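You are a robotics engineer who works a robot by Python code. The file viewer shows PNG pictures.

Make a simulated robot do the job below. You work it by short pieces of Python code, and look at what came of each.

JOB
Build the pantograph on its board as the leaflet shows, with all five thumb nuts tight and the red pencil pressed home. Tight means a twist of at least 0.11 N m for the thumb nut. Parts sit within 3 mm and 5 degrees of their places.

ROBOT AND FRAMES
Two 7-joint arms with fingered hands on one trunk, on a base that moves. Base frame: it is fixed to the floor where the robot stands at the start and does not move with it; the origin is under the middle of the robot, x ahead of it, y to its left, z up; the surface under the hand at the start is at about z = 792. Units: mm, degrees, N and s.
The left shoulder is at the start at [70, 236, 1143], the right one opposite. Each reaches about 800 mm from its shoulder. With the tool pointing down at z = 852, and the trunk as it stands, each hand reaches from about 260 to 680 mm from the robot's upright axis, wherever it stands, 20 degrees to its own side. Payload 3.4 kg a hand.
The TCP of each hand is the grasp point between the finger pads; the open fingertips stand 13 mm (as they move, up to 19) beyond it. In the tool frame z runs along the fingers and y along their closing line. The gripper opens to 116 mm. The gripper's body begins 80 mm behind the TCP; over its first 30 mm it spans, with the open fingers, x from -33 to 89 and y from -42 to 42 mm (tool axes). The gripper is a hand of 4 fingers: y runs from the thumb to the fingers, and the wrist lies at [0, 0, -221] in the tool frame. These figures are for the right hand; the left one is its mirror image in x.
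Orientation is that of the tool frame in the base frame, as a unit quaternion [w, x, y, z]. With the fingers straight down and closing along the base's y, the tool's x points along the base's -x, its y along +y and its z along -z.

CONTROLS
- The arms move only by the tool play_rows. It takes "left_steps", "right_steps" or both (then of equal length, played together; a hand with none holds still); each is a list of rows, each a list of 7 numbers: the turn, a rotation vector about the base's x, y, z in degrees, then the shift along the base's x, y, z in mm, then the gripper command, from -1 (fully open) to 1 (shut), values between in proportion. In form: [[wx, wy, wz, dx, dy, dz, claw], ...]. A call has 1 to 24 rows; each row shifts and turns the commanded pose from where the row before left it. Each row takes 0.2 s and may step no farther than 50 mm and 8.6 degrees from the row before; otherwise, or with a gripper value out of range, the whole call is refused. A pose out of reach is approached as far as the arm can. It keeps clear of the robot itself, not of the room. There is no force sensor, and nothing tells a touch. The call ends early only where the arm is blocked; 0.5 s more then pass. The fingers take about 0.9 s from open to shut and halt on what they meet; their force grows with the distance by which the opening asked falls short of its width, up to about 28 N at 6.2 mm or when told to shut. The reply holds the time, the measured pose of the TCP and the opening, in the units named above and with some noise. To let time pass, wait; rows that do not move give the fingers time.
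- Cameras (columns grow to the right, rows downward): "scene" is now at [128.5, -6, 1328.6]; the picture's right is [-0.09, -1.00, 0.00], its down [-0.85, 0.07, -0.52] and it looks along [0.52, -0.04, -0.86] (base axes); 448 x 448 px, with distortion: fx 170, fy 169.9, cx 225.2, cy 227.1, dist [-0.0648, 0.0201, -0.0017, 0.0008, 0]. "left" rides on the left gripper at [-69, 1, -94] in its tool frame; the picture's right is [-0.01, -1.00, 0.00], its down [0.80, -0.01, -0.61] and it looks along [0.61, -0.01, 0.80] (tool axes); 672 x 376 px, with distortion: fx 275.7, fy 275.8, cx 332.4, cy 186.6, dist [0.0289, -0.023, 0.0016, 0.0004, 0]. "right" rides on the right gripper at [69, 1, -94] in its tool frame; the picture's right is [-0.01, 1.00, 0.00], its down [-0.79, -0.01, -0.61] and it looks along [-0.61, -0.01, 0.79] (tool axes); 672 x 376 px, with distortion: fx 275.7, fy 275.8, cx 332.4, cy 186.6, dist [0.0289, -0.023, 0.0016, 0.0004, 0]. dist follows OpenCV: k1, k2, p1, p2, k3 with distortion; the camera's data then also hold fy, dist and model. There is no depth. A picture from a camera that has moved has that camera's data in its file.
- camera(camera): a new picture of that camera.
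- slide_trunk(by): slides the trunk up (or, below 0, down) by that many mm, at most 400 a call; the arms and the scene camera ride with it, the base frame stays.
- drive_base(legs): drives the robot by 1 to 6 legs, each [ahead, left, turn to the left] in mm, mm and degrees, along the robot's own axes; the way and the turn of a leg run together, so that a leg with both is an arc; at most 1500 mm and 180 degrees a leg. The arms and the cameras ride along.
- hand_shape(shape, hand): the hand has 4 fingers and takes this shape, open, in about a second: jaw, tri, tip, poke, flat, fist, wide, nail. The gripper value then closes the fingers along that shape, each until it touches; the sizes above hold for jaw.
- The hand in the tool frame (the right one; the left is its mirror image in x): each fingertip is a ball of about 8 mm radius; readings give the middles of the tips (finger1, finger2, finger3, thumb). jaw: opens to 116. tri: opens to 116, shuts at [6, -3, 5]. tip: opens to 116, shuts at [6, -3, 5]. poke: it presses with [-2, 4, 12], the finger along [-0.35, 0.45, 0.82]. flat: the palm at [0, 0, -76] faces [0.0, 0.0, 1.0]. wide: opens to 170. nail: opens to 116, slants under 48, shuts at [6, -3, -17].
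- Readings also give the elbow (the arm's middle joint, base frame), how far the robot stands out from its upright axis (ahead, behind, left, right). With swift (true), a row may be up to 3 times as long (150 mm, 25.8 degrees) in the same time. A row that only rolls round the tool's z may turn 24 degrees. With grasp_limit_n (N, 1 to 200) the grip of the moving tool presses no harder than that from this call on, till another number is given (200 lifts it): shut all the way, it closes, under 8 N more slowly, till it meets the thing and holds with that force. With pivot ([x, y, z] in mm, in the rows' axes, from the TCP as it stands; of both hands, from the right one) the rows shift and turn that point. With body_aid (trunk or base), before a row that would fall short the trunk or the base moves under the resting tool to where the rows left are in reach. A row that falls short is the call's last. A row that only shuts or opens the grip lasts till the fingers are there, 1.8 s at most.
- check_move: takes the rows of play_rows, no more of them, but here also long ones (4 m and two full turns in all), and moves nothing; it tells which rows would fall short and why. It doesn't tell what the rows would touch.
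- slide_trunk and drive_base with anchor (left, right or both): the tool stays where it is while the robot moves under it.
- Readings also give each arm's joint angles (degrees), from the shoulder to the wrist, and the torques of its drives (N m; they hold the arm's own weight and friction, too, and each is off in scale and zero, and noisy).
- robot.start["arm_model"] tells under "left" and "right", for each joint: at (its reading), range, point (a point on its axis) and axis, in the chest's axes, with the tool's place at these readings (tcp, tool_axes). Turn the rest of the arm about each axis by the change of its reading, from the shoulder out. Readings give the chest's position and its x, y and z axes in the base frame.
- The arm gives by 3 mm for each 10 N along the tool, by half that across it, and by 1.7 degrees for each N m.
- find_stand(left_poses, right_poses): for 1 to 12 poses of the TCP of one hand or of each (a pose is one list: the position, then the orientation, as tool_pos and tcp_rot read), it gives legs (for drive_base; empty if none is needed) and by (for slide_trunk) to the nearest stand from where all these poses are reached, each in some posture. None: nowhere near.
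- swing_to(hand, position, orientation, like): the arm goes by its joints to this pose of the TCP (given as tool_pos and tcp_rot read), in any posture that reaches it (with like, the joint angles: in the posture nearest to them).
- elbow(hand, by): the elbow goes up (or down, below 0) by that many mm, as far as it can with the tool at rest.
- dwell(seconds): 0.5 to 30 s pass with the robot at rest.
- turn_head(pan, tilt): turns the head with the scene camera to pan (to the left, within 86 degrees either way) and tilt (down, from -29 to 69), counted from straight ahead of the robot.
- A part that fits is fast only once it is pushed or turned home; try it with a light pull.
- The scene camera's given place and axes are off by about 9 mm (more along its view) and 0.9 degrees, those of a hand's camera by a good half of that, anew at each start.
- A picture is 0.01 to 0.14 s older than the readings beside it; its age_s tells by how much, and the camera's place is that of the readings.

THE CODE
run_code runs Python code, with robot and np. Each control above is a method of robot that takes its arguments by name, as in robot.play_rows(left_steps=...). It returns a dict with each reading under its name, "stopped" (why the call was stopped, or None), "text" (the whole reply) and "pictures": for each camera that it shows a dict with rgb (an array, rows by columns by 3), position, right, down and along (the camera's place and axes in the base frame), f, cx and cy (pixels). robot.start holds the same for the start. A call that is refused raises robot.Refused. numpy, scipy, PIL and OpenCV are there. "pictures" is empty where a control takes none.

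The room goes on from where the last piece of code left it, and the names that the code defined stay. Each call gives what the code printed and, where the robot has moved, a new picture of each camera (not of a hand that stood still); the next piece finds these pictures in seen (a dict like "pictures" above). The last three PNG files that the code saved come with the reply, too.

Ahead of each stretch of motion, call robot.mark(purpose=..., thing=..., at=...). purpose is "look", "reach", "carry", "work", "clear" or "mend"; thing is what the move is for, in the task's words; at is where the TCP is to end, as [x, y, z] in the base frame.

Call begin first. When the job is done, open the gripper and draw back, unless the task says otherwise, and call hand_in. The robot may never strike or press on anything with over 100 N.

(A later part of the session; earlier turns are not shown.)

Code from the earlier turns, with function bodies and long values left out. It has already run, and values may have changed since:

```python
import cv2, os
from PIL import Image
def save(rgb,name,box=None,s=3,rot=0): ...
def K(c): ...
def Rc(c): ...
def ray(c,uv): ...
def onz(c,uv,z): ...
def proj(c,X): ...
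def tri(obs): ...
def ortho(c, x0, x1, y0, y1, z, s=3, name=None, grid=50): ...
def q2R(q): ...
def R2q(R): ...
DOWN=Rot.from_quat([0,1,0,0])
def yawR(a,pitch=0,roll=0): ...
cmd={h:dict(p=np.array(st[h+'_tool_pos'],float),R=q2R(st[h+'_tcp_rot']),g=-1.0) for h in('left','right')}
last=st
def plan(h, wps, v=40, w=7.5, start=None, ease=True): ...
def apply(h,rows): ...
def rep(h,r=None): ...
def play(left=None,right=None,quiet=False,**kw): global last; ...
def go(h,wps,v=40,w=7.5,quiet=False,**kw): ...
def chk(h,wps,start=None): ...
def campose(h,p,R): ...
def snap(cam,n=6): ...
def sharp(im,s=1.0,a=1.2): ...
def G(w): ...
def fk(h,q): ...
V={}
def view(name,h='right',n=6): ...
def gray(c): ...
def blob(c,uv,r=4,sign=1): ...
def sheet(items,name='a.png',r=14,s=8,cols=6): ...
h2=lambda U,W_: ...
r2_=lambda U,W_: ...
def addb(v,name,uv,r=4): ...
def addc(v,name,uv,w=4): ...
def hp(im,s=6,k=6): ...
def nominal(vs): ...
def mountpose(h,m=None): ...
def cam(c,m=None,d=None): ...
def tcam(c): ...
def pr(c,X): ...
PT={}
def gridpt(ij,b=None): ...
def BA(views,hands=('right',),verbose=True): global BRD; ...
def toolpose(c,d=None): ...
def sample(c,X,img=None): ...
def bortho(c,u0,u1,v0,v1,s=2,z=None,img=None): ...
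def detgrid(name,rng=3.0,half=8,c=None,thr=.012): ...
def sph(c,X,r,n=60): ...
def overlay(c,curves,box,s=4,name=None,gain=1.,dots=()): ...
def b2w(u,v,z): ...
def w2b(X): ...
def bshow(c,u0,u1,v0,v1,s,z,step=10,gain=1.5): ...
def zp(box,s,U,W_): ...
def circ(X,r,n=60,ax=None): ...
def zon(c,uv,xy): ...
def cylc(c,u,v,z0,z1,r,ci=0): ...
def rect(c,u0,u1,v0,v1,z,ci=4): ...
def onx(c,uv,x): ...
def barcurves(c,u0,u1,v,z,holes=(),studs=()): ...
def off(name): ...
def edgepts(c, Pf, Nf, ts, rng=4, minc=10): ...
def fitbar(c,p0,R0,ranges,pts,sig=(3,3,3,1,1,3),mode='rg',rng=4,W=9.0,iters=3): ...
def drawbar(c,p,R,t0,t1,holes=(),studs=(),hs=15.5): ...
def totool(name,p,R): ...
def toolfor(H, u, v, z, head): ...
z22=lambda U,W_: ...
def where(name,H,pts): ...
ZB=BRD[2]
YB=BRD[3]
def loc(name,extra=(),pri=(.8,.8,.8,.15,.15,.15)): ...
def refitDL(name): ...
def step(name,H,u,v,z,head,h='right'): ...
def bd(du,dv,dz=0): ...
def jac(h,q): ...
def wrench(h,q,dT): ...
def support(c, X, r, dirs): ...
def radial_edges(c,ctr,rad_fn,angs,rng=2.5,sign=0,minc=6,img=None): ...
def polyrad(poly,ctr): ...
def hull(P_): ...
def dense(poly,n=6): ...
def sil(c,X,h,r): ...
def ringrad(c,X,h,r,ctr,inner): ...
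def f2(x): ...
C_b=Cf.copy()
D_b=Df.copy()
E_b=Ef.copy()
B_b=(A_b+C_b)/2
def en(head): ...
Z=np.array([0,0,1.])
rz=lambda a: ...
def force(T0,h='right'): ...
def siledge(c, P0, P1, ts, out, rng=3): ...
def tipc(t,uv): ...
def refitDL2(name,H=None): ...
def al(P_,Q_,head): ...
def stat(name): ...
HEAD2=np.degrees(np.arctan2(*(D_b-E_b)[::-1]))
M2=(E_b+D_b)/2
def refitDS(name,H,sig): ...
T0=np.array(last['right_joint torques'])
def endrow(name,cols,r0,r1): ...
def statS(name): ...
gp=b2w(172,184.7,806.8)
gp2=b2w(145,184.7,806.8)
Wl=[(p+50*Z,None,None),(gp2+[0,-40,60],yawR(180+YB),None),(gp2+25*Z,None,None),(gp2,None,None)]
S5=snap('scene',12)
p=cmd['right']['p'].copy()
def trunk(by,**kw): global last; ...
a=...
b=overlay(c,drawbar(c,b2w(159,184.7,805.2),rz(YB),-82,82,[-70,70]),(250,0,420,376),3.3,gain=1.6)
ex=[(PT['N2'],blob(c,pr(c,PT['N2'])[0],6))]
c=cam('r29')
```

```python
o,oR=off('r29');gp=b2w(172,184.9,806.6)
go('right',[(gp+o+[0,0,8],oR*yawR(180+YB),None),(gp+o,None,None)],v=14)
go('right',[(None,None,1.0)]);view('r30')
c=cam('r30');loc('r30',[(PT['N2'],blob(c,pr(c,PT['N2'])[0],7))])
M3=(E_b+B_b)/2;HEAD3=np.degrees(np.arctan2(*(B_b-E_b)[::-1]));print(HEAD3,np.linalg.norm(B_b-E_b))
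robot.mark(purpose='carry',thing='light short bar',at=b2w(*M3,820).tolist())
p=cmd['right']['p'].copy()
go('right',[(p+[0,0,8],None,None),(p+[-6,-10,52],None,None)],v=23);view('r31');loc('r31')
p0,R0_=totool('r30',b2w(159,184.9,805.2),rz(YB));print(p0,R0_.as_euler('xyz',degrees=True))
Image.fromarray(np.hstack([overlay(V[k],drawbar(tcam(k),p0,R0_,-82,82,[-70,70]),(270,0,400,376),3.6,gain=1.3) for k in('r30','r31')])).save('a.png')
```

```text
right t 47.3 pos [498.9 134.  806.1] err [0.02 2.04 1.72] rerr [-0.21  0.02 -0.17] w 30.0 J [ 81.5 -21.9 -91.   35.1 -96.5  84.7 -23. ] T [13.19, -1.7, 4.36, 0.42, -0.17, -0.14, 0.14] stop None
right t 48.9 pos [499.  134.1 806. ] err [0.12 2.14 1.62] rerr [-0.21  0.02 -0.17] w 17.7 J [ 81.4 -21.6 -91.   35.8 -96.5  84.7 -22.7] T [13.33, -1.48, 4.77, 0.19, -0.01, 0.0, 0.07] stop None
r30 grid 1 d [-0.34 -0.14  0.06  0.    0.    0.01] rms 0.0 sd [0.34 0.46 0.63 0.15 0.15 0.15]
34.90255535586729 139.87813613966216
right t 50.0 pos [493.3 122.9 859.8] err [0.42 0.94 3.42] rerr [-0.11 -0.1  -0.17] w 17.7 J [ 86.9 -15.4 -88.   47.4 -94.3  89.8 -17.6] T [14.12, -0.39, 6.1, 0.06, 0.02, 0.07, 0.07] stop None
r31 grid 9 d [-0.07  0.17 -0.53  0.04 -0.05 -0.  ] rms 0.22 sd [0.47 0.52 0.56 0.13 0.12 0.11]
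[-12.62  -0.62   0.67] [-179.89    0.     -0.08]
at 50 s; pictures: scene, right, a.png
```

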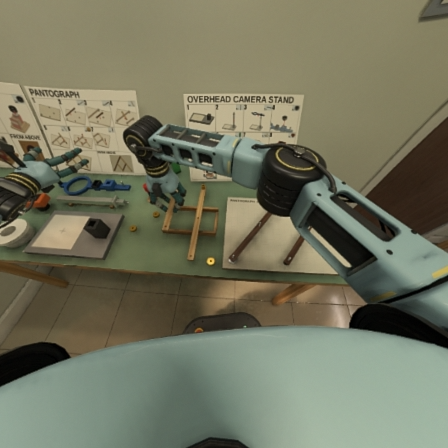

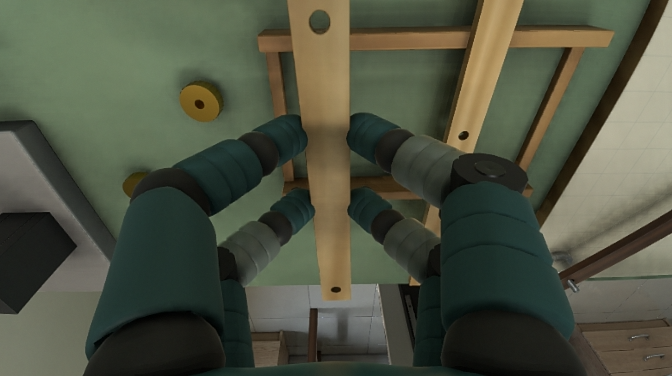

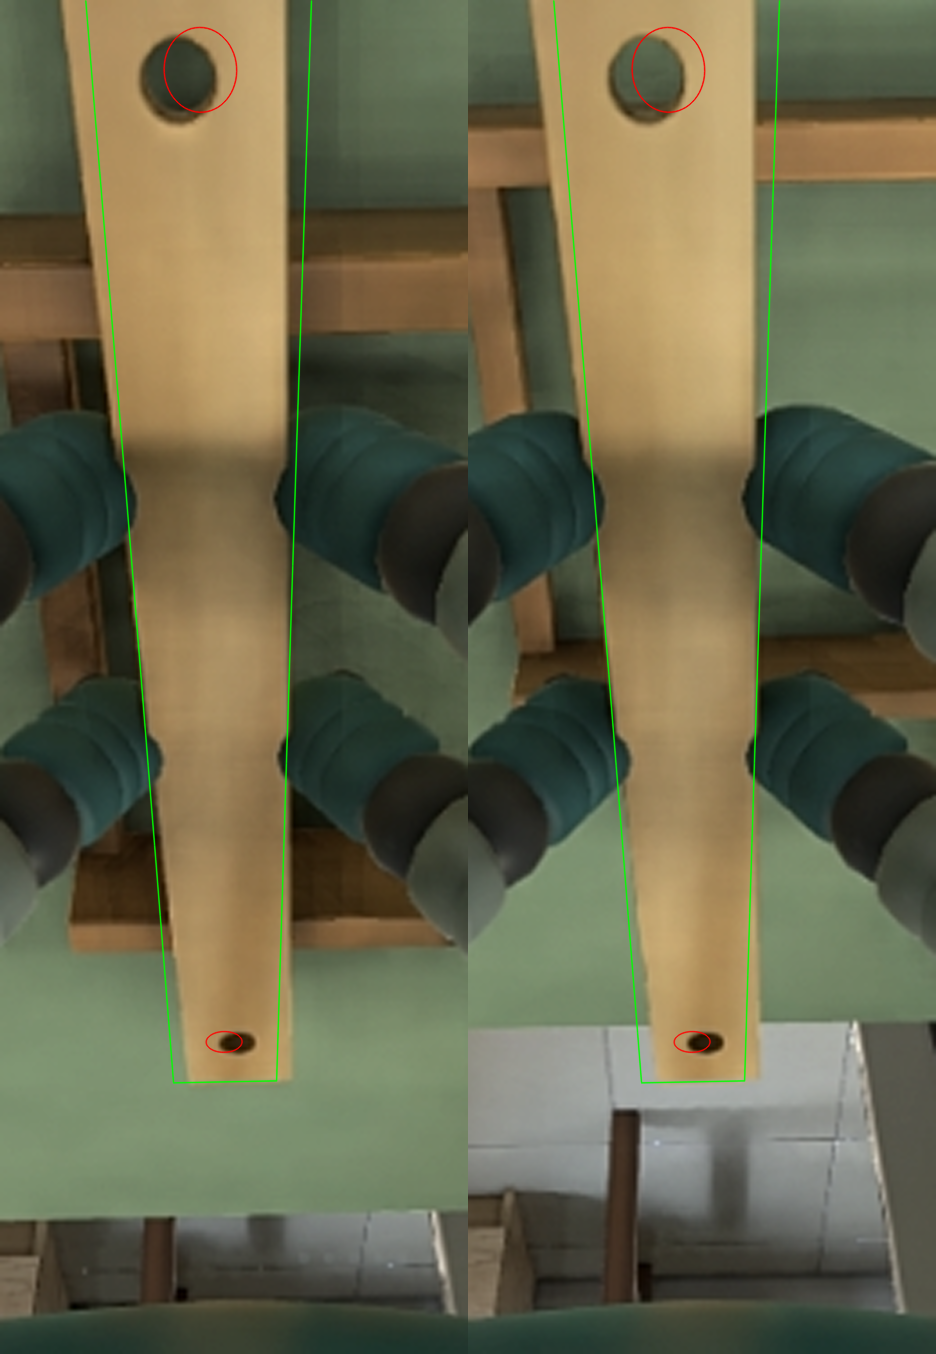

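```python
def holefit(c,uv,r0,rng=3.5):
    ctr=np.array(uv,float)
    for it in range(3):
        e_=radial_edges(c,ctr,lambda a:r0,np.linspace(-np.pi,np.pi,40,endpoint=False),rng,1,3)
        (cx,cy),(a,b),an=cv2.fitEllipse(e_.astype('f4'));ctr=np.array([cx,cy])
    return ctr,(a,b)
def refitLS(name,H,sig):
    t=tcam(name);h1,ax=holefit(t,pr(t,H[0]+H[1].apply([70,0,0]))[0],11.3);h2_=blob(t,pr(t,H[0]+H[1].apply([-70,0,0]))[0],6);print(h1,ax,h2_)
    return fitbar(t,*H,[(-78,-12),(3,26),(44,76)],[([70,0,0],h1),([-70,0,0],h2_)],sig=sig,W=8.94,rng=4)
HL=refitLS('r31',(p0+[-.4,.3,0],R0_*rz(1.6)),(3,3,.3,.3,.2,3));print(HL[0],HL[1].as_euler('xyz',degrees=True))
pT,RT=toolfor(HL,*M3,ZB+48,HEAD3);print(pT,(RT*DOWN.inv()).as_euler('ZYX',degrees=True))
robot.mark(purpose='carry',thing='light short bar',at=(pT-20*Z).tolist())
Wl=[(pT+[18,45,18],RT,None)]
print(robot.check_move(right_steps=plan('right',Wl+[(pT,None,None),(pT-20*Z,None,None)],v=60,w=20))['text'])
go('right',Wl,v=42);view('r32');loc('r32')
c=cam('r32');save(np.clip(c['rgb']*1.4,0,255).astype('u1'),'a.png',None,2.2)
```

```text
[319.22  21.56] (21.52680206298828, 24.842105865478516) [335.53 289.23]
n 80 edge rms 0.15 pts [-0.06 -0.01  0.02  0.04] x [-0.12 -0.06 -0.16  0.02 -0.17  0.08] sd [0.07 0.03 0.19 0.3  0.15 0.03]
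[-13.14  -0.38   0.51] [-179.88    0.18   -1.75]
[ 364.69 -176.73  839.54] [-156.41   -0.18    0.13]
every row is in reach
right fingertips at the last pose, as now bent (base frame): [[389.0, -180.0, 817.0], [354.0, -196.0, 817.0], [343.0, -170.0, 817.0], [378.0, -154.0, 818.0]]
right t 52.1 pos [ 384.  -130.8  858.6] err [1.31 0.93 1.06] rerr [-0.11  0.18  0.06] w 17.7 J [ 85.1  47.4 -87.9 122.5 -93.5  90.6 -38.5] T [10.24, 1.25, 7.7, 0.04, 0.06, -0.11, 0.1] stop None
r32 grid 36 d [ 0.25  0.8   0.35  0.   -0.03 -0.13] rms 0.26 sd [0.15 0.1  0.16 0.04 0.09 0.02]
at 52 s; pictures: scene, right, a.png
```

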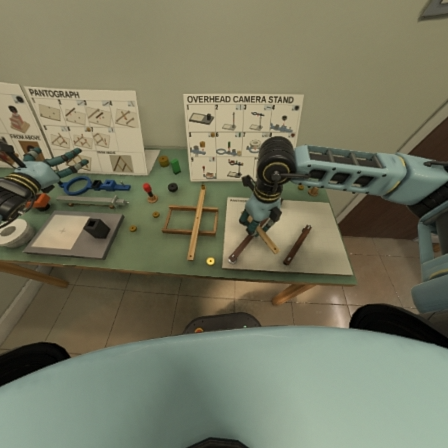

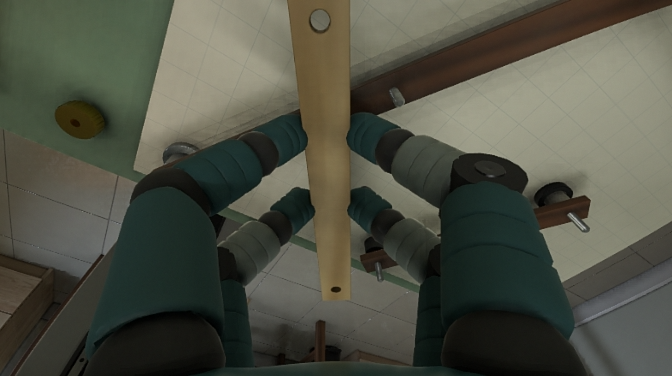

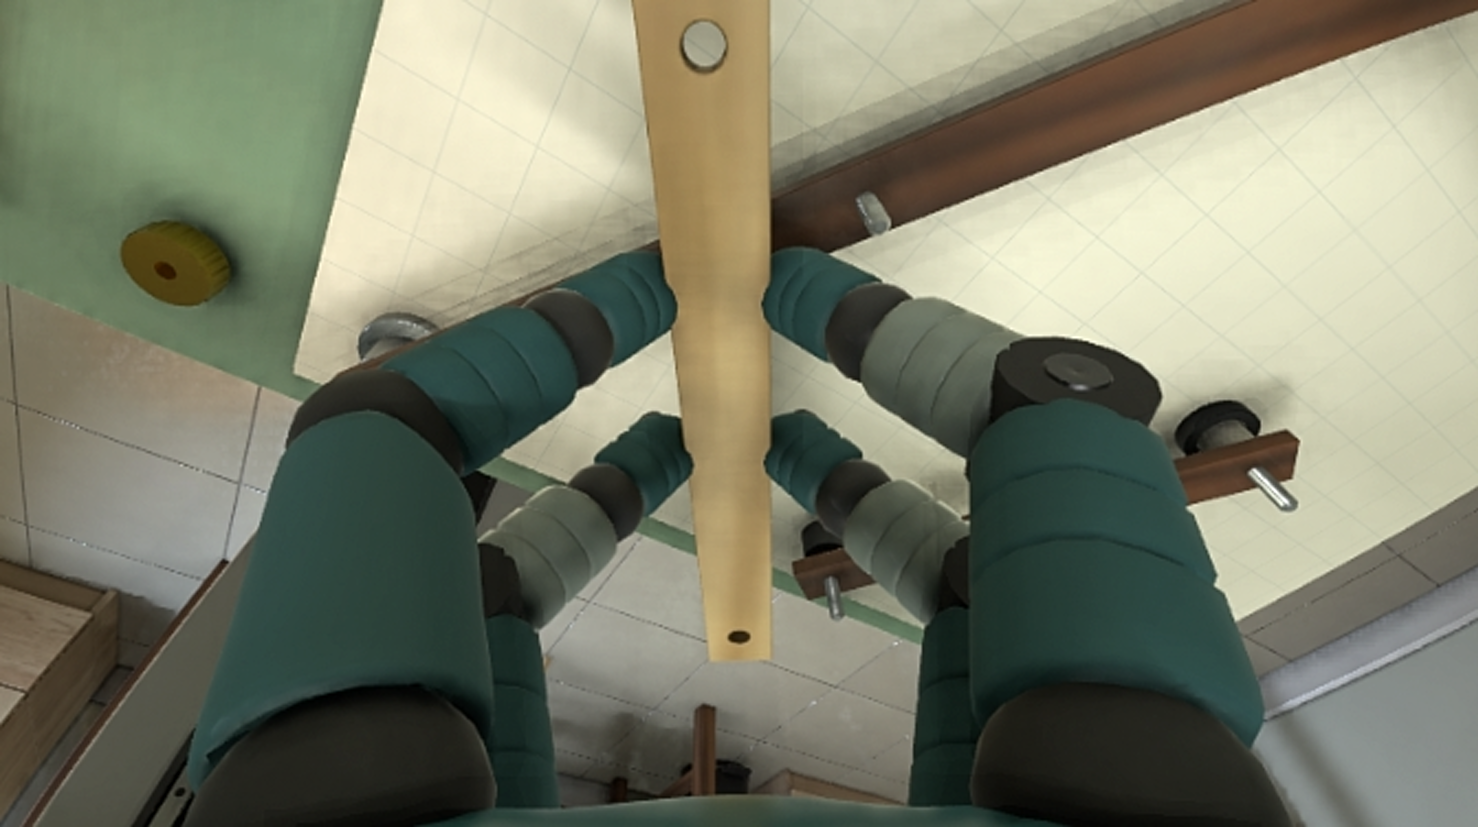

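```python
def stud(c,P_,z0=22,z1=37): return cylc(c,*P_,ZB+z0,ZB+z1-1,2.5,2)+[(pr(c,circ(b2w(*P_,ZB+z1),1.5)),0)]
def crop(c,cv,X,r=16,s=11,gain=1.6):
    u,v=np.round(pr(c,X)[0]).astype(int);u=int(np.clip(u,r,671-r));v=int(np.clip(v,r,375-r));return overlay(c,cv,(u-r,v-r,u+r,v+r),s,gain=gain)
rows=[]
for items in([('r32',B_b),('r18',B_b),('r22',B_b),('r21',B_b)],[('r32',E_b),('r27',E_b),('r32',D_b),('r27',D_b)]):
    rows.append(np.hstack([crop(cam(k),stud(cam(k),P_),b2w(*P_,ZB+30),18,10.5) for k,P_ in items]))
Image.fromarray(np.vstack(rows)).save('a.png')
```

```text
at 52 s; pictures: a.png
```

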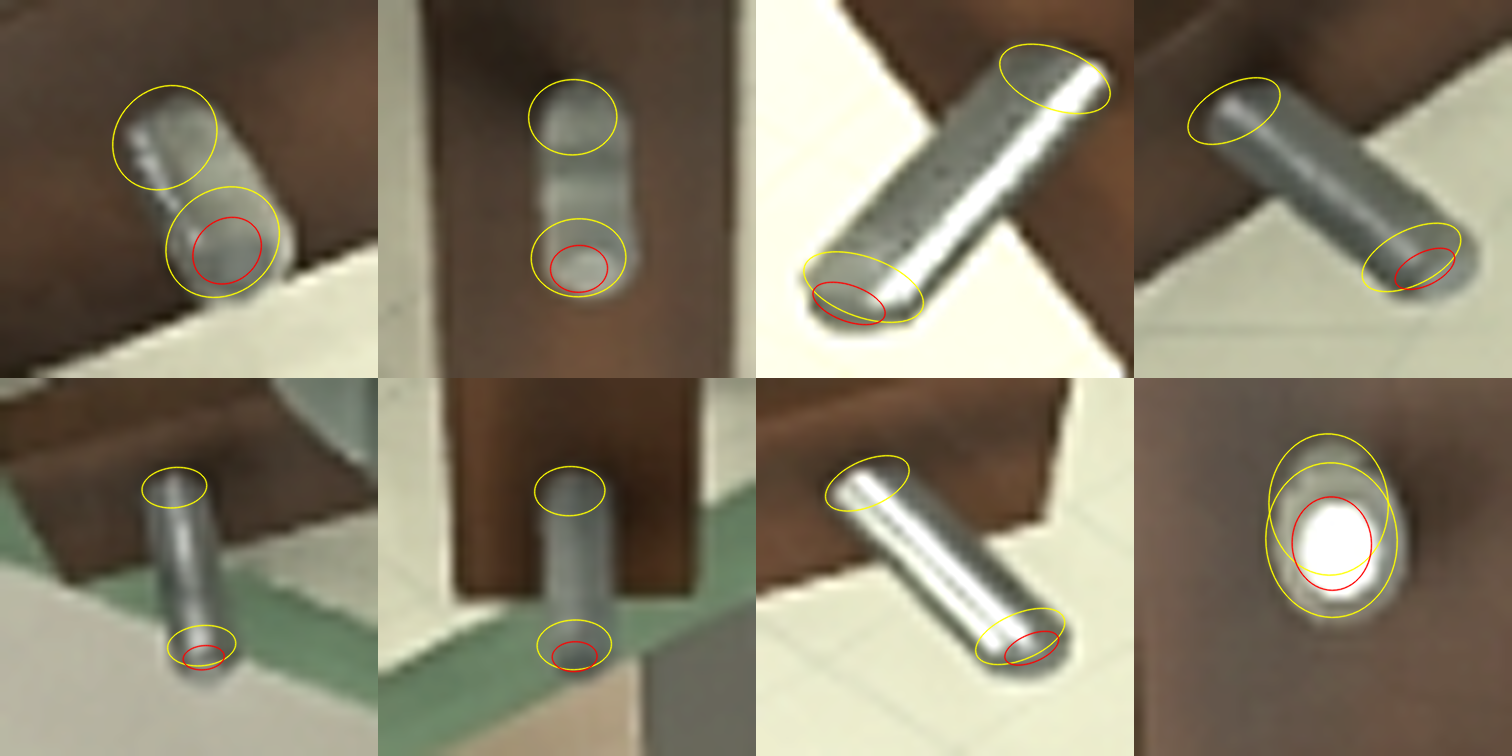

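```python
Bs=B_b+[-.3,-.4];Es=E_b+[-.25,-.37];Ds=D_b+[-.15,-.2];M3=(Bs+Es)/2;HEAD3=np.degrees(np.arctan2(*(Bs-Es)[::-1]));e,n=en(HEAD3)
def statL(name):
    H2=refitLS(name,HL,(1,2,.3,.5,1.5,2));w=where(name,H2,[[-70,0,-6],[70,0,-6]]);print('E hole',al(w[0],Es,HEAD3),'B hole',al(w[1],Bs,HEAD3))
w_=step('r32',HL,*M3,ZB+47.5,HEAD3)
go('right',[(w_[0]+[2,5,8],w_[1],None,25),(w_[0],w_[1],None,6)]);view('r33');loc('r33');T0=np.array(last['right_joint torques'])
w=where('r33',HL,[[-70,0,-6],[70,0,-6]]);print('E hole',al(w[0],Es,HEAD3),'B hole',al(w[1],Bs,HEAD3))
def showL(name,H=None):
    c=cam(name);t=tcam(name);cv=drawbar(t,*(H or HL),-82,82,[-70,70])+stud(c,Bs,22,38)+stud(c,Es,22,38)
    Image.fromarray(np.hstack([overlay(c,cv,(290,0,350,60),10,gain=1.5),overlay(c,cv,(305,260,365,320),10,gain=1.5)])).save('a.png')
showL('r33')
```

```text
right t 54.0 pos [ 364.9 -175.4  838.6] err [1.66 2.7  0.96] rerr [-0.2   0.29 -0.03] w 17.7 J [ 82.4  58.  -89.3 129.  -96.8  88.5 -42.4] T [9.16, 1.16, 6.67, 0.06, -0.08, -0.03, 0.01] stop None
r33 grid 30 d [-0.02  0.52  0.43  0.   -0.06 -0.1 ] rms 0.29 sd [0.11 0.1  0.1  0.04 0.09 0.02]
E hole [ 0.56  1.43 41.9 ] B hole [ 0.74  1.27 41.28]
at 54 s; pictures: scene, right, a.png
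```

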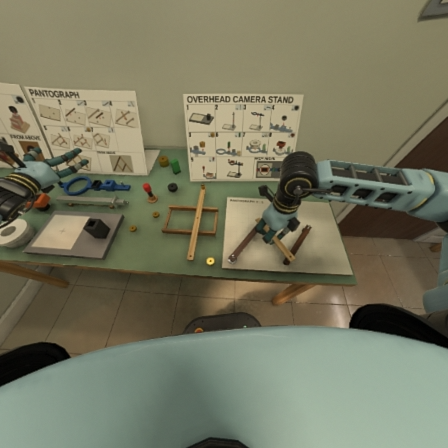

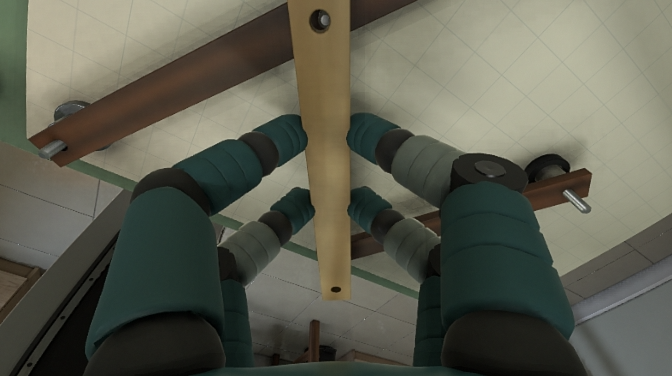

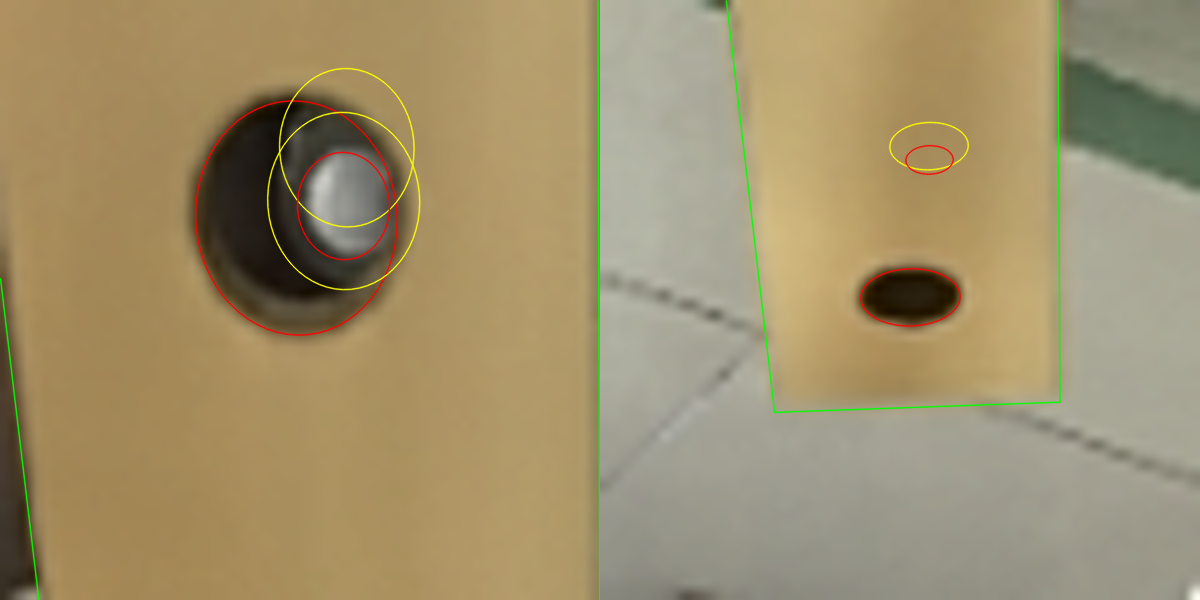

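```python
Bs=Bs+[.3,-.15]
p=cmd['right']['p'].copy()
go('right',[(p-.55*e-1.55*n-1.8*Z,None,None)],v=1.3);view('r34');loc('r34')
w=where('r34',HL,[[-70,0,-6],[70,0,-6]]);print('E hole',al(w[0],Es,HEAD3),'B hole',al(w[1],Bs,HEAD3));showL('r34')
```

```text
right t 54.7 pos [ 365.3 -177.2  837. ] err [1.89 2.54 1.16] rerr [-0.2   0.29 -0.03] w 17.7 J [ 82.2  58.2 -89.5 128.9 -97.   88.2 -42.8] T [9.06, 1.83, 6.79, 0.65, -0.1, -0.04, 0.01] stop None
r34 grid 29 d [ 0.06  0.4  -0.28 -0.03 -0.06 -0.1 ] rms 0.29 sd [0.11 0.1  0.1  0.04 0.1  0.03]
E hole [ 0.64 -0.28 39.79] B hole [ 0.66 -0.15 39.31]
at 55 s; pictures: scene, a.png
```

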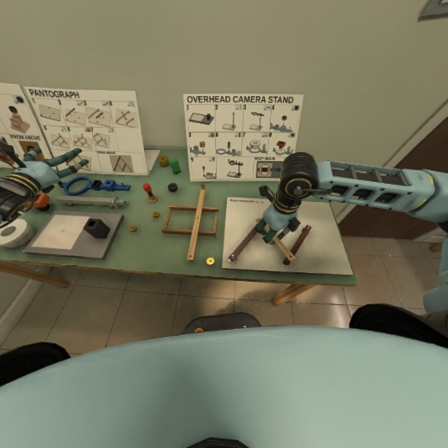

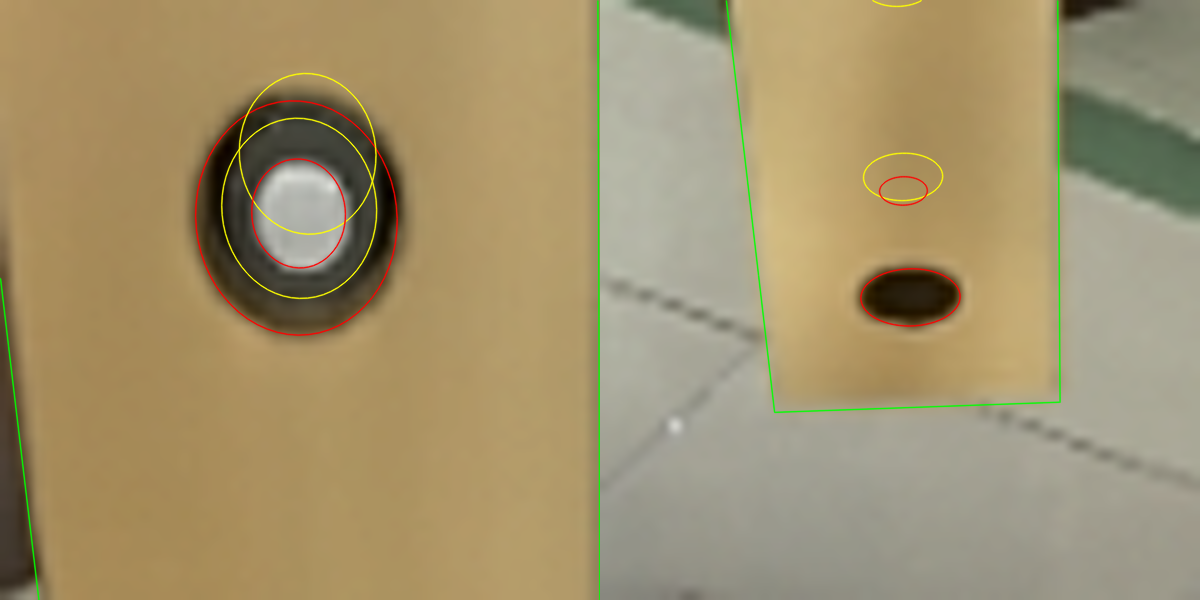

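```python
p=cmd['right']['p'].copy()
go('right',[(p-.5*e-3*Z,None,None),(p-.5*e-10*Z,None,None)],v=3);view('r35');loc('r35');force(T0)
w=where('r35',HL,[[-70,0,-6],[70,0,-6]]);print('E hole',al(w[0],Es,HEAD3),'B hole',al(w[1],Bs,HEAD3));showL('r35')
```

```text
right t 56.2 pos [ 365.6 -178.4  827.1] err [2.64 1.55 1.26] rerr [-0.2   0.29 -0.14] w 17.7 J [ 81.2  58.1 -90.3 128.5 -98.5  87.3 -42.9] T [9.0, 2.1, 7.04, 1.05, -0.07, -0.05, 0.04] stop None
r35 grid 22 d [ 0.82  1.31  0.34 -0.07 -0.06 -0.05] rms 0.28 sd [0.1  0.1  0.1  0.04 0.1  0.03]
F along,lat,z 6.3 1.3 -1.4 M [-0.88  1.13  0.02]
E hole [ 0.92 -0.42 30.26] B hole [ 0.94 -0.33 29.83]
at 56 s; pictures: scene, right, a.png
```

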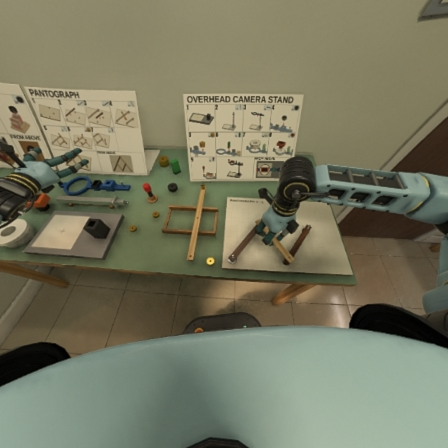

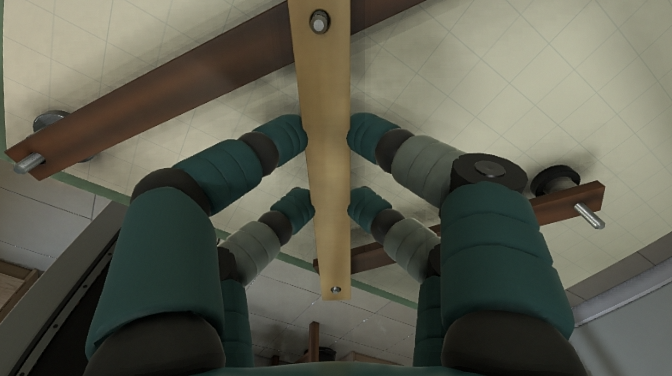

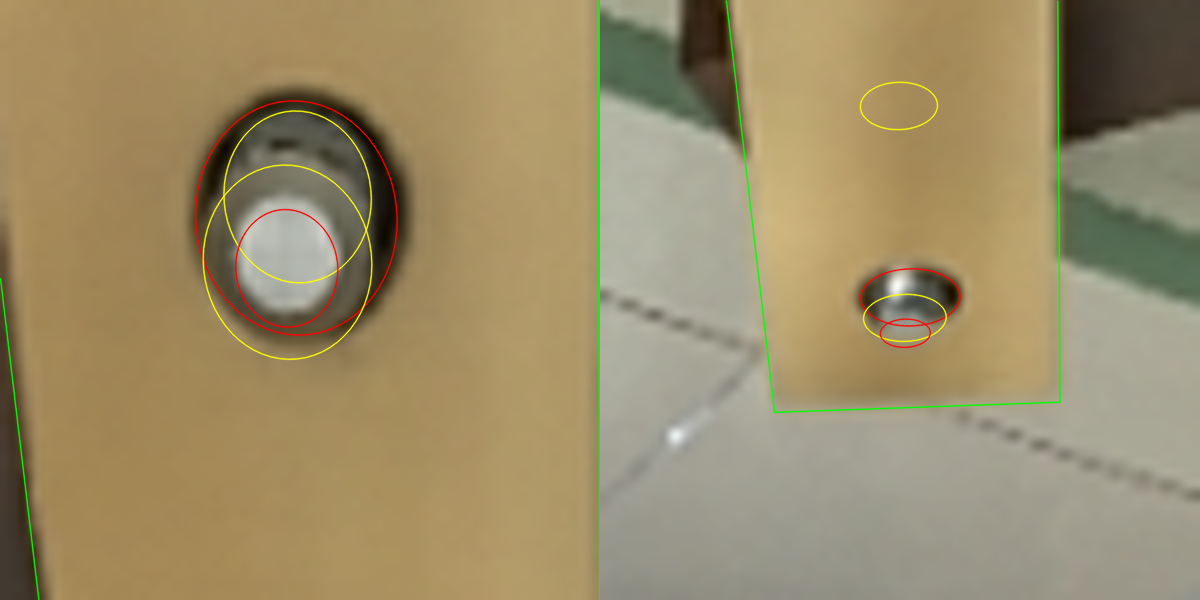

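```python
p=cmd['right']['p'].copy()
go('right',[(p-.4*e-9.3*Z,None,None)],v=3.2);view('r36');loc('r36');force(T0)
w=where('r36',HL,[[-70,0,-6],[70,0,-6]]);print('E hole',al(w[0],Es,HEAD3),'B hole',al(w[1],Bs,HEAD3));showL('r36')
if abs(w[0][2]-ZB-22)<1.3 and abs(w[1][2]-ZB-22)<1.3:
    p=cmd['right']['p'].copy()
    robot.mark(purpose='clear',thing='light short bar',at=(p+45*Z).tolist())
    go('right',[(p+1*Z,None,G(28))],quiet=True)
    go('right',[(p+45*Z,None,None)],v=25);view('r37');loc('r37')
    gp=b2w(112,95,806.6)
    robot.mark(purpose='reach',thing='light long bar',at=gp.tolist())
    go('right',[(gp+[-8,-35,50],yawR(180+YB+5),None),(gp+[-1,-2,24],yawR(180+YB),None)],v=40);view('r38');loc('r38')
    c=cam('r37');a=overlay(c,drawbar(c,b2w(*M3,ZB+28),rz(YB+HEAD3),-82,82,[-70,70]),(250,0,420,376),3.3,gain=1.4)
    c=cam('r38');b=overlay(c,drawbar(c,b2w(159,95,805.2),rz(YB),-152,40,[-140,0]),(250,0,420,376),3.3,gain=1.4)
    Image.fromarray(np.hstack([a,b])).save('b.png')
```

```text
right t 57.1 pos [ 364.2 -178.6  820. ] err [1.6  1.52 3.46] rerr [-0.2   0.29 -0.03] w 17.7 J [ 80.2  58.2 -90.9 128.3 -99.8  86.4 -43. ] T [8.95, 2.08, 6.48, 0.69, -0.13, 0.0, 0.11] stop None
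r36 grid 18 d [ 0.69  0.86 -0.61 -0.02 -0.11 -0.09] rms 0.27 sd [0.09 0.1  0.1  0.04 0.11 0.03]
F along,lat,z 5.2 1.2 0.0 M [-0.69  0.96  0.09]
E hole [-0.11 -0.79 22.02] B hole [-0.1  -0.64 21.52]
right t 59.0 pos [ 363.2 -179.3  862.7] err [0.6  0.82 1.16] rerr [-0.2   0.29 -0.03] w 28.9 J [ 85.5  58.6 -88.  129.6 -93.   90.5 -42.6] T [9.66, 0.79, 7.04, 0.03, 0.08, 0.08, 0.07] stop None
r37 grid 35 d [ 1.58  1.24  0.05 -0.03 -0.01 -0.01] rms 0.27 sd [0.15 0.1  0.12 0.04 0.1  0.03]
right t 61.2 pos [426.8  53.8 833.9] err [2.48 0.94 3.3 ] rerr [ 0.02  0.23 -0.09] w 28.9 J [ 83.9   6.9 -90.4  86.7 -95.9  88.4  -0.5] T [12.53, 0.53, 8.0, 0.63, -0.12, -0.08, 0.1] stop None
r38 grid 12 d [ 0.14  1.84  0.08 -0.   -0.06  0.05] rms 0.24 sd [0.2  0.3  0.47 0.12 0.1  0.07]
at 61 s; pictures: scene, right, a.png, b.png
```

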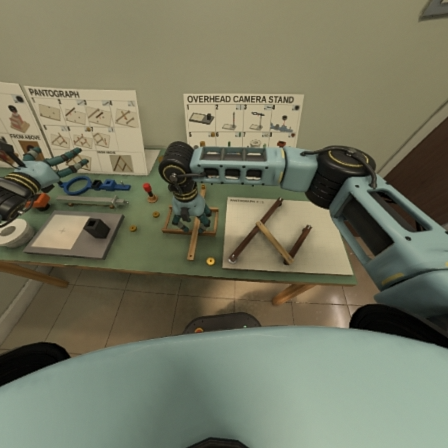

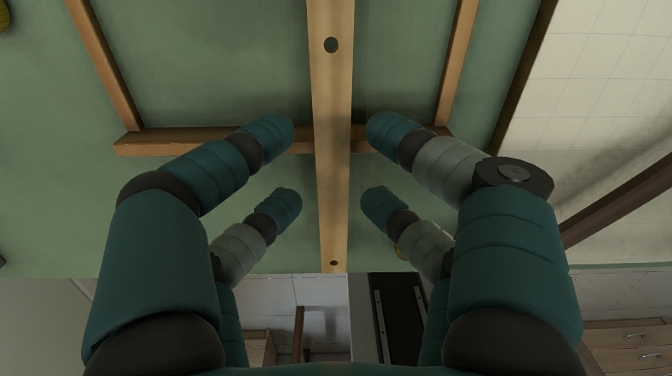

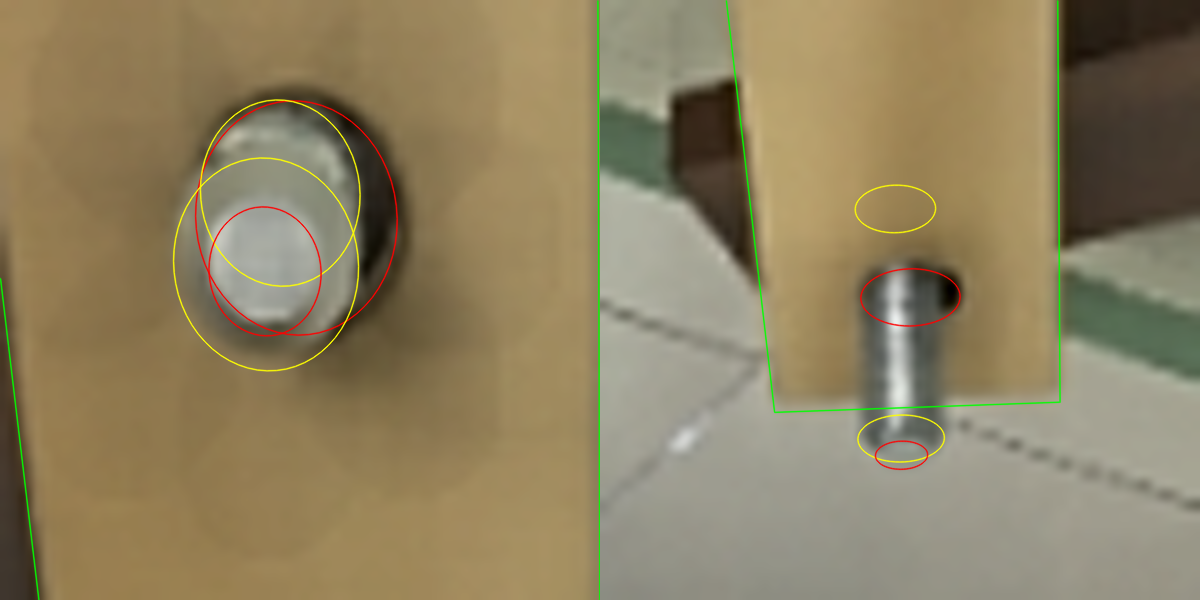

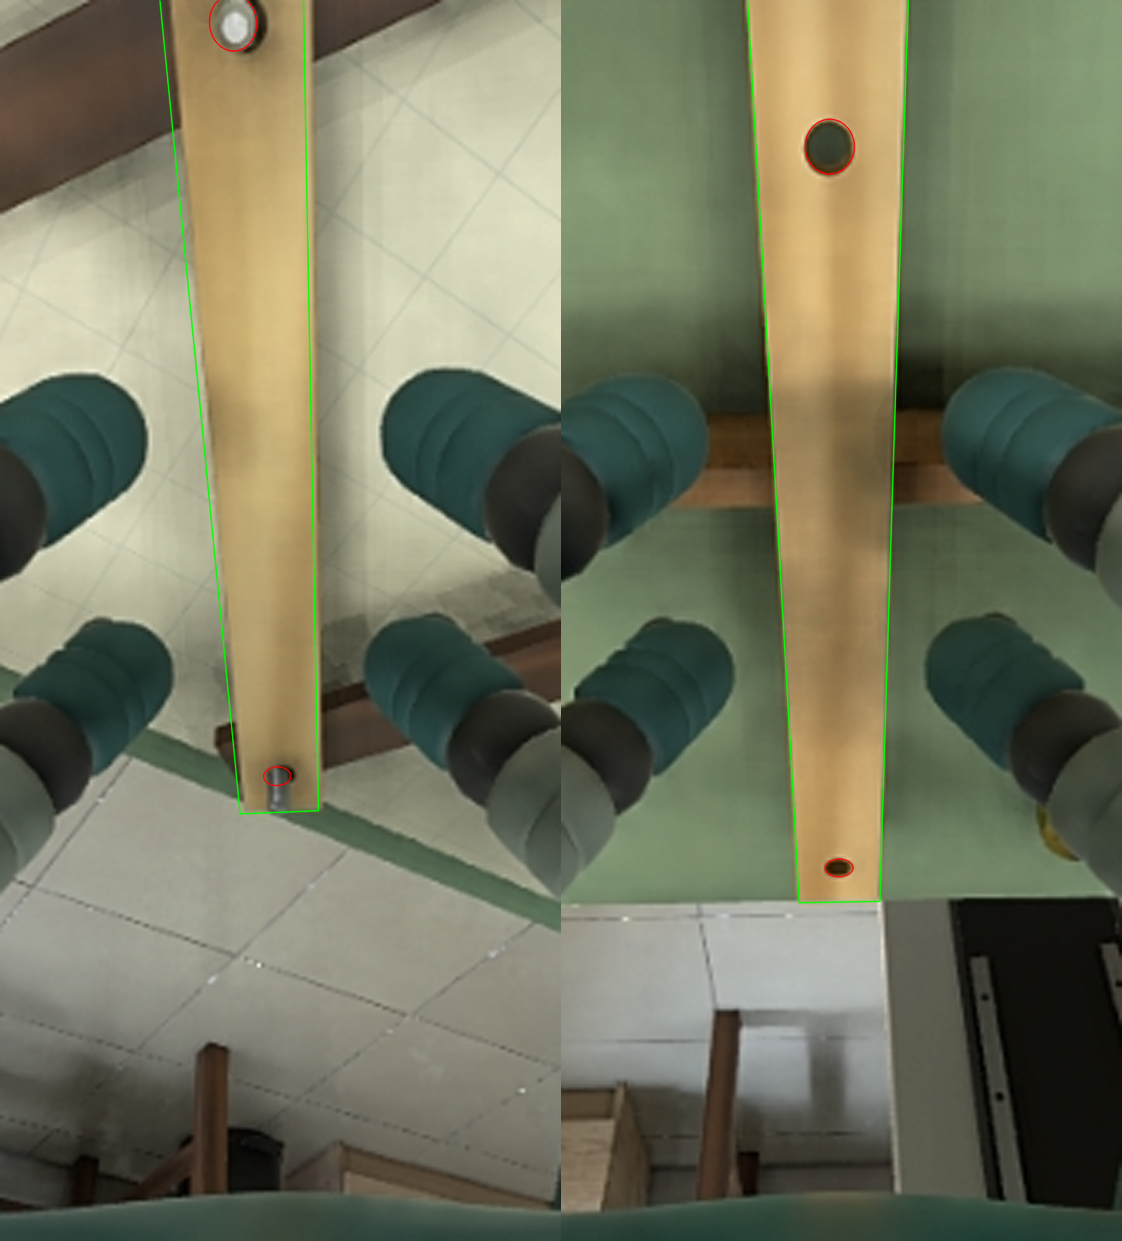

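```python
c=cam('r38');ua=[w2b(onz(c,zp((250,0),3.3,750-561,r),799.2))[0] for r in(468,505)];print(ua)
o,oR=off('r38');gp=b2w(np.mean(ua),95,806.4)
go('right',[(gp+o+[0,0,8],oR*yawR(180+YB),None),(gp+o,None,None)],v=14)
go('right',[(None,None,1.0)],grasp_limit_n=26);view('r39');loc('r39')
M4=Ds;Cs=C_b+[-.2,-.3];HEAD4=np.degrees(np.arctan2(*(Ds-Cs)[::-1]));print(HEAD4,np.linalg.norm(Ds-Cs))
robot.mark(purpose='carry',thing='light long bar',at=b2w(*(Ds+(Cs-Ds)*47/140),820).tolist())
p=cmd['right']['p'].copy()
go('right',[(p+[0,0,8],None,None),(p+[0,-6,56],None,None)],v=25);view('r40');loc('r40')
p0,R0_=totool('r39',b2w(159,95,805.2),rz(YB));print(p0,R0_.as_euler('xyz',degrees=True))
Image.fromarray(np.hstack([overlay(V[k],drawbar(tcam(k),p0,R0_,-152,20,[-140,0]),(270,0,400,376),3.6,gain=1.3) for k in('r39','r40')])).save('a.png')
```

```text
[np.float64(112.23761482732019), np.float64(105.49027785960695)]
right t 62.4 pos [422.2  54.3 804.4] err [2.34 1.76 0.99] rerr [0.04 0.31 0.04] w 28.9 J [ 81.4   7.1 -92.7  87.  -98.3  85.7  -0.1] T [12.37, -0.57, 7.74, 0.74, -0.12, -0.05, 0.1] stop None
right t 63.6 pos [422.2  54.5 804.4] err [2.34 1.96 0.99] rerr [0.15 0.3  0.04] w 14.8 J [ 81.4   7.1 -92.7  87.  -98.3  85.6  -0.1] T [13.19, 0.0, 7.95, 0.66, -0.08, 0.03, 0.14] stop None
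r39 grid 7 d [-0.16  0.3  -0.28 -0.03  0.04  0.07] rms 0.22 sd [0.3  0.35 0.44 0.13 0.13 0.11]
-145.0567544354718 139.92508522457487
right t 64.9 pos [422.4  48.9 861.4] err [2.54 2.36 1.99] rerr [0.15 0.3  0.04] w 15.1 J [ 86.3   8.6 -88.2  89.8 -93.7  91.    0.6] T [13.19, -0.21, 8.13, -0.09, 0.04, 0.1, 0.01] stop None
r40 grid 17 d [-0.04  0.79  0.44 -0.06 -0.    0.08] rms 0.24 sd [0.22 0.23 0.48 0.11 0.09 0.05]
[50.32 -1.06 -0.71] [179.86   0.15   0.11]
at 65 s; pictures: scene, right, a.png
```

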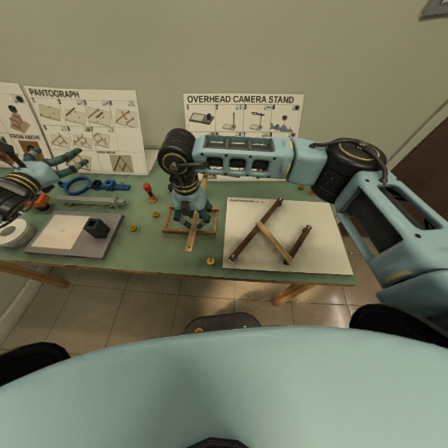

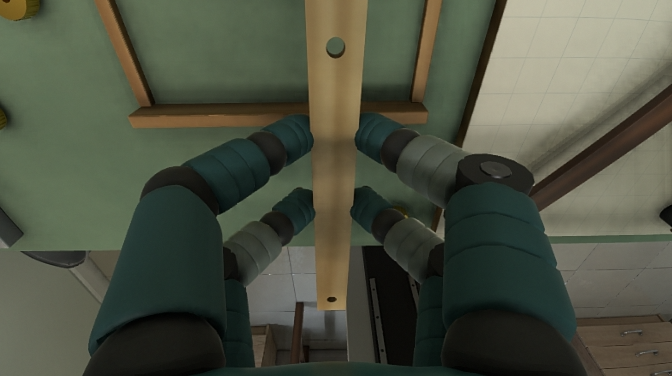

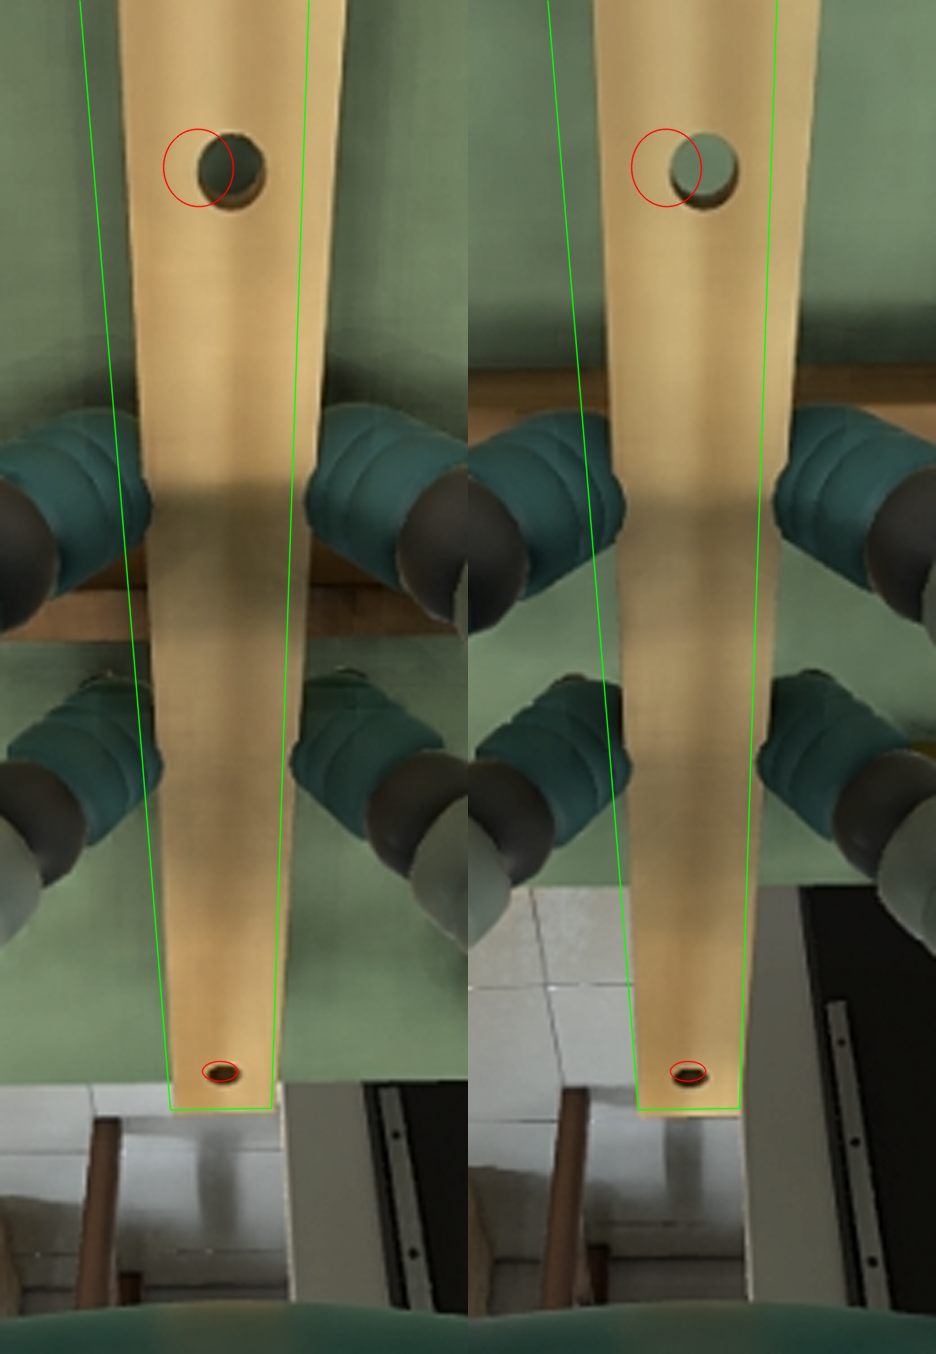

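```python
def refitLL(name,H,sig):
    t=tcam(name);h1,ax=holefit(t,(335,47.3),10.2);h2_=blob(t,(331.5,299.3),6);print(h1,ax,h2_)
    return fitbar(t,*H,[(-150,-84),(-60,-40),(-20,14)],[([0,0,0],h1),([-140,0,0],h2_)],sig=sig,W=8.94,rng=4)
HLL=refitLL('r40',(p0+[-.3,2.9,0],R0_*rz(-1)),(3,3,.3,.3,.4,3));print(HLL[0],HLL[1].as_euler('xyz',degrees=True))
pT,RT=toolfor(HLL,*Ds,ZB+48,HEAD4);print(pT,(RT*DOWN.inv()).as_euler('ZYX',degrees=True))
e,n=en(HEAD4)
Wl=[(pT-30*n+[0,0,20],RT,None)]
print(robot.check_move(right_steps=plan('right',Wl+[(pT,None,None),(pT-20*Z,None,None)],v=60,w=20))['text'])
go('right',Wl,v=42,w=8.2);view('r41');loc('r41')
c=cam('r41');save(np.clip(c['rgb']*1.4,0,255).astype('u1'),'a.png',None,2.2)
Image.fromarray(np.hstack([crop(c,stud(c,P_,22,38),b2w(*P_,ZB+30),18,12) for P_ in(Cs,Ds)])).save('b.png')
```

```text
[335.22  47.13] (19.426668167114258, 21.475868225097656) [331.15 298.97]
n 80 edge rms 0.17 pts [-0.03 -0.02  0.08  0.07] x [ 0.12  0.36 -0.4  -0.01  0.32 -0.19] sd [0.09 0.04 0.34 0.3  0.14 0.03]
[50.15  2.2  -1.11] [179.85  -0.17   1.29]
[ 434.59 -289.58  837.82] [26.68  0.18 -0.15]
every row is in reach
right fingertips at the last pose, as now bent (base frame): [[412.0, -284.0, 816.0], [447.0, -267.0, 816.0], [459.0, -292.0, 816.0], [424.0, -308.0, 817.0]]
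right t 69.0 pos [ 424.6 -263.1  858.9] err [ 2.87 -0.62  1.08] rerr [-0.37 -0.11 -0.08] w 15.2 J [ 81.9  66.7 -83.7 116.8 -93.7  90.7 113.3] T [10.12, 1.42, 7.73, 0.35, -0.12, 0.22, 0.08] stop None
r41 grid 34 d [-1.23 -0.15  0.45  0.06  0.04 -0.08] rms 0.2 sd [0.13 0.1  0.07 0.05 0.09 0.02]
at 69 s; pictures: scene, right, a.png, b.png
```

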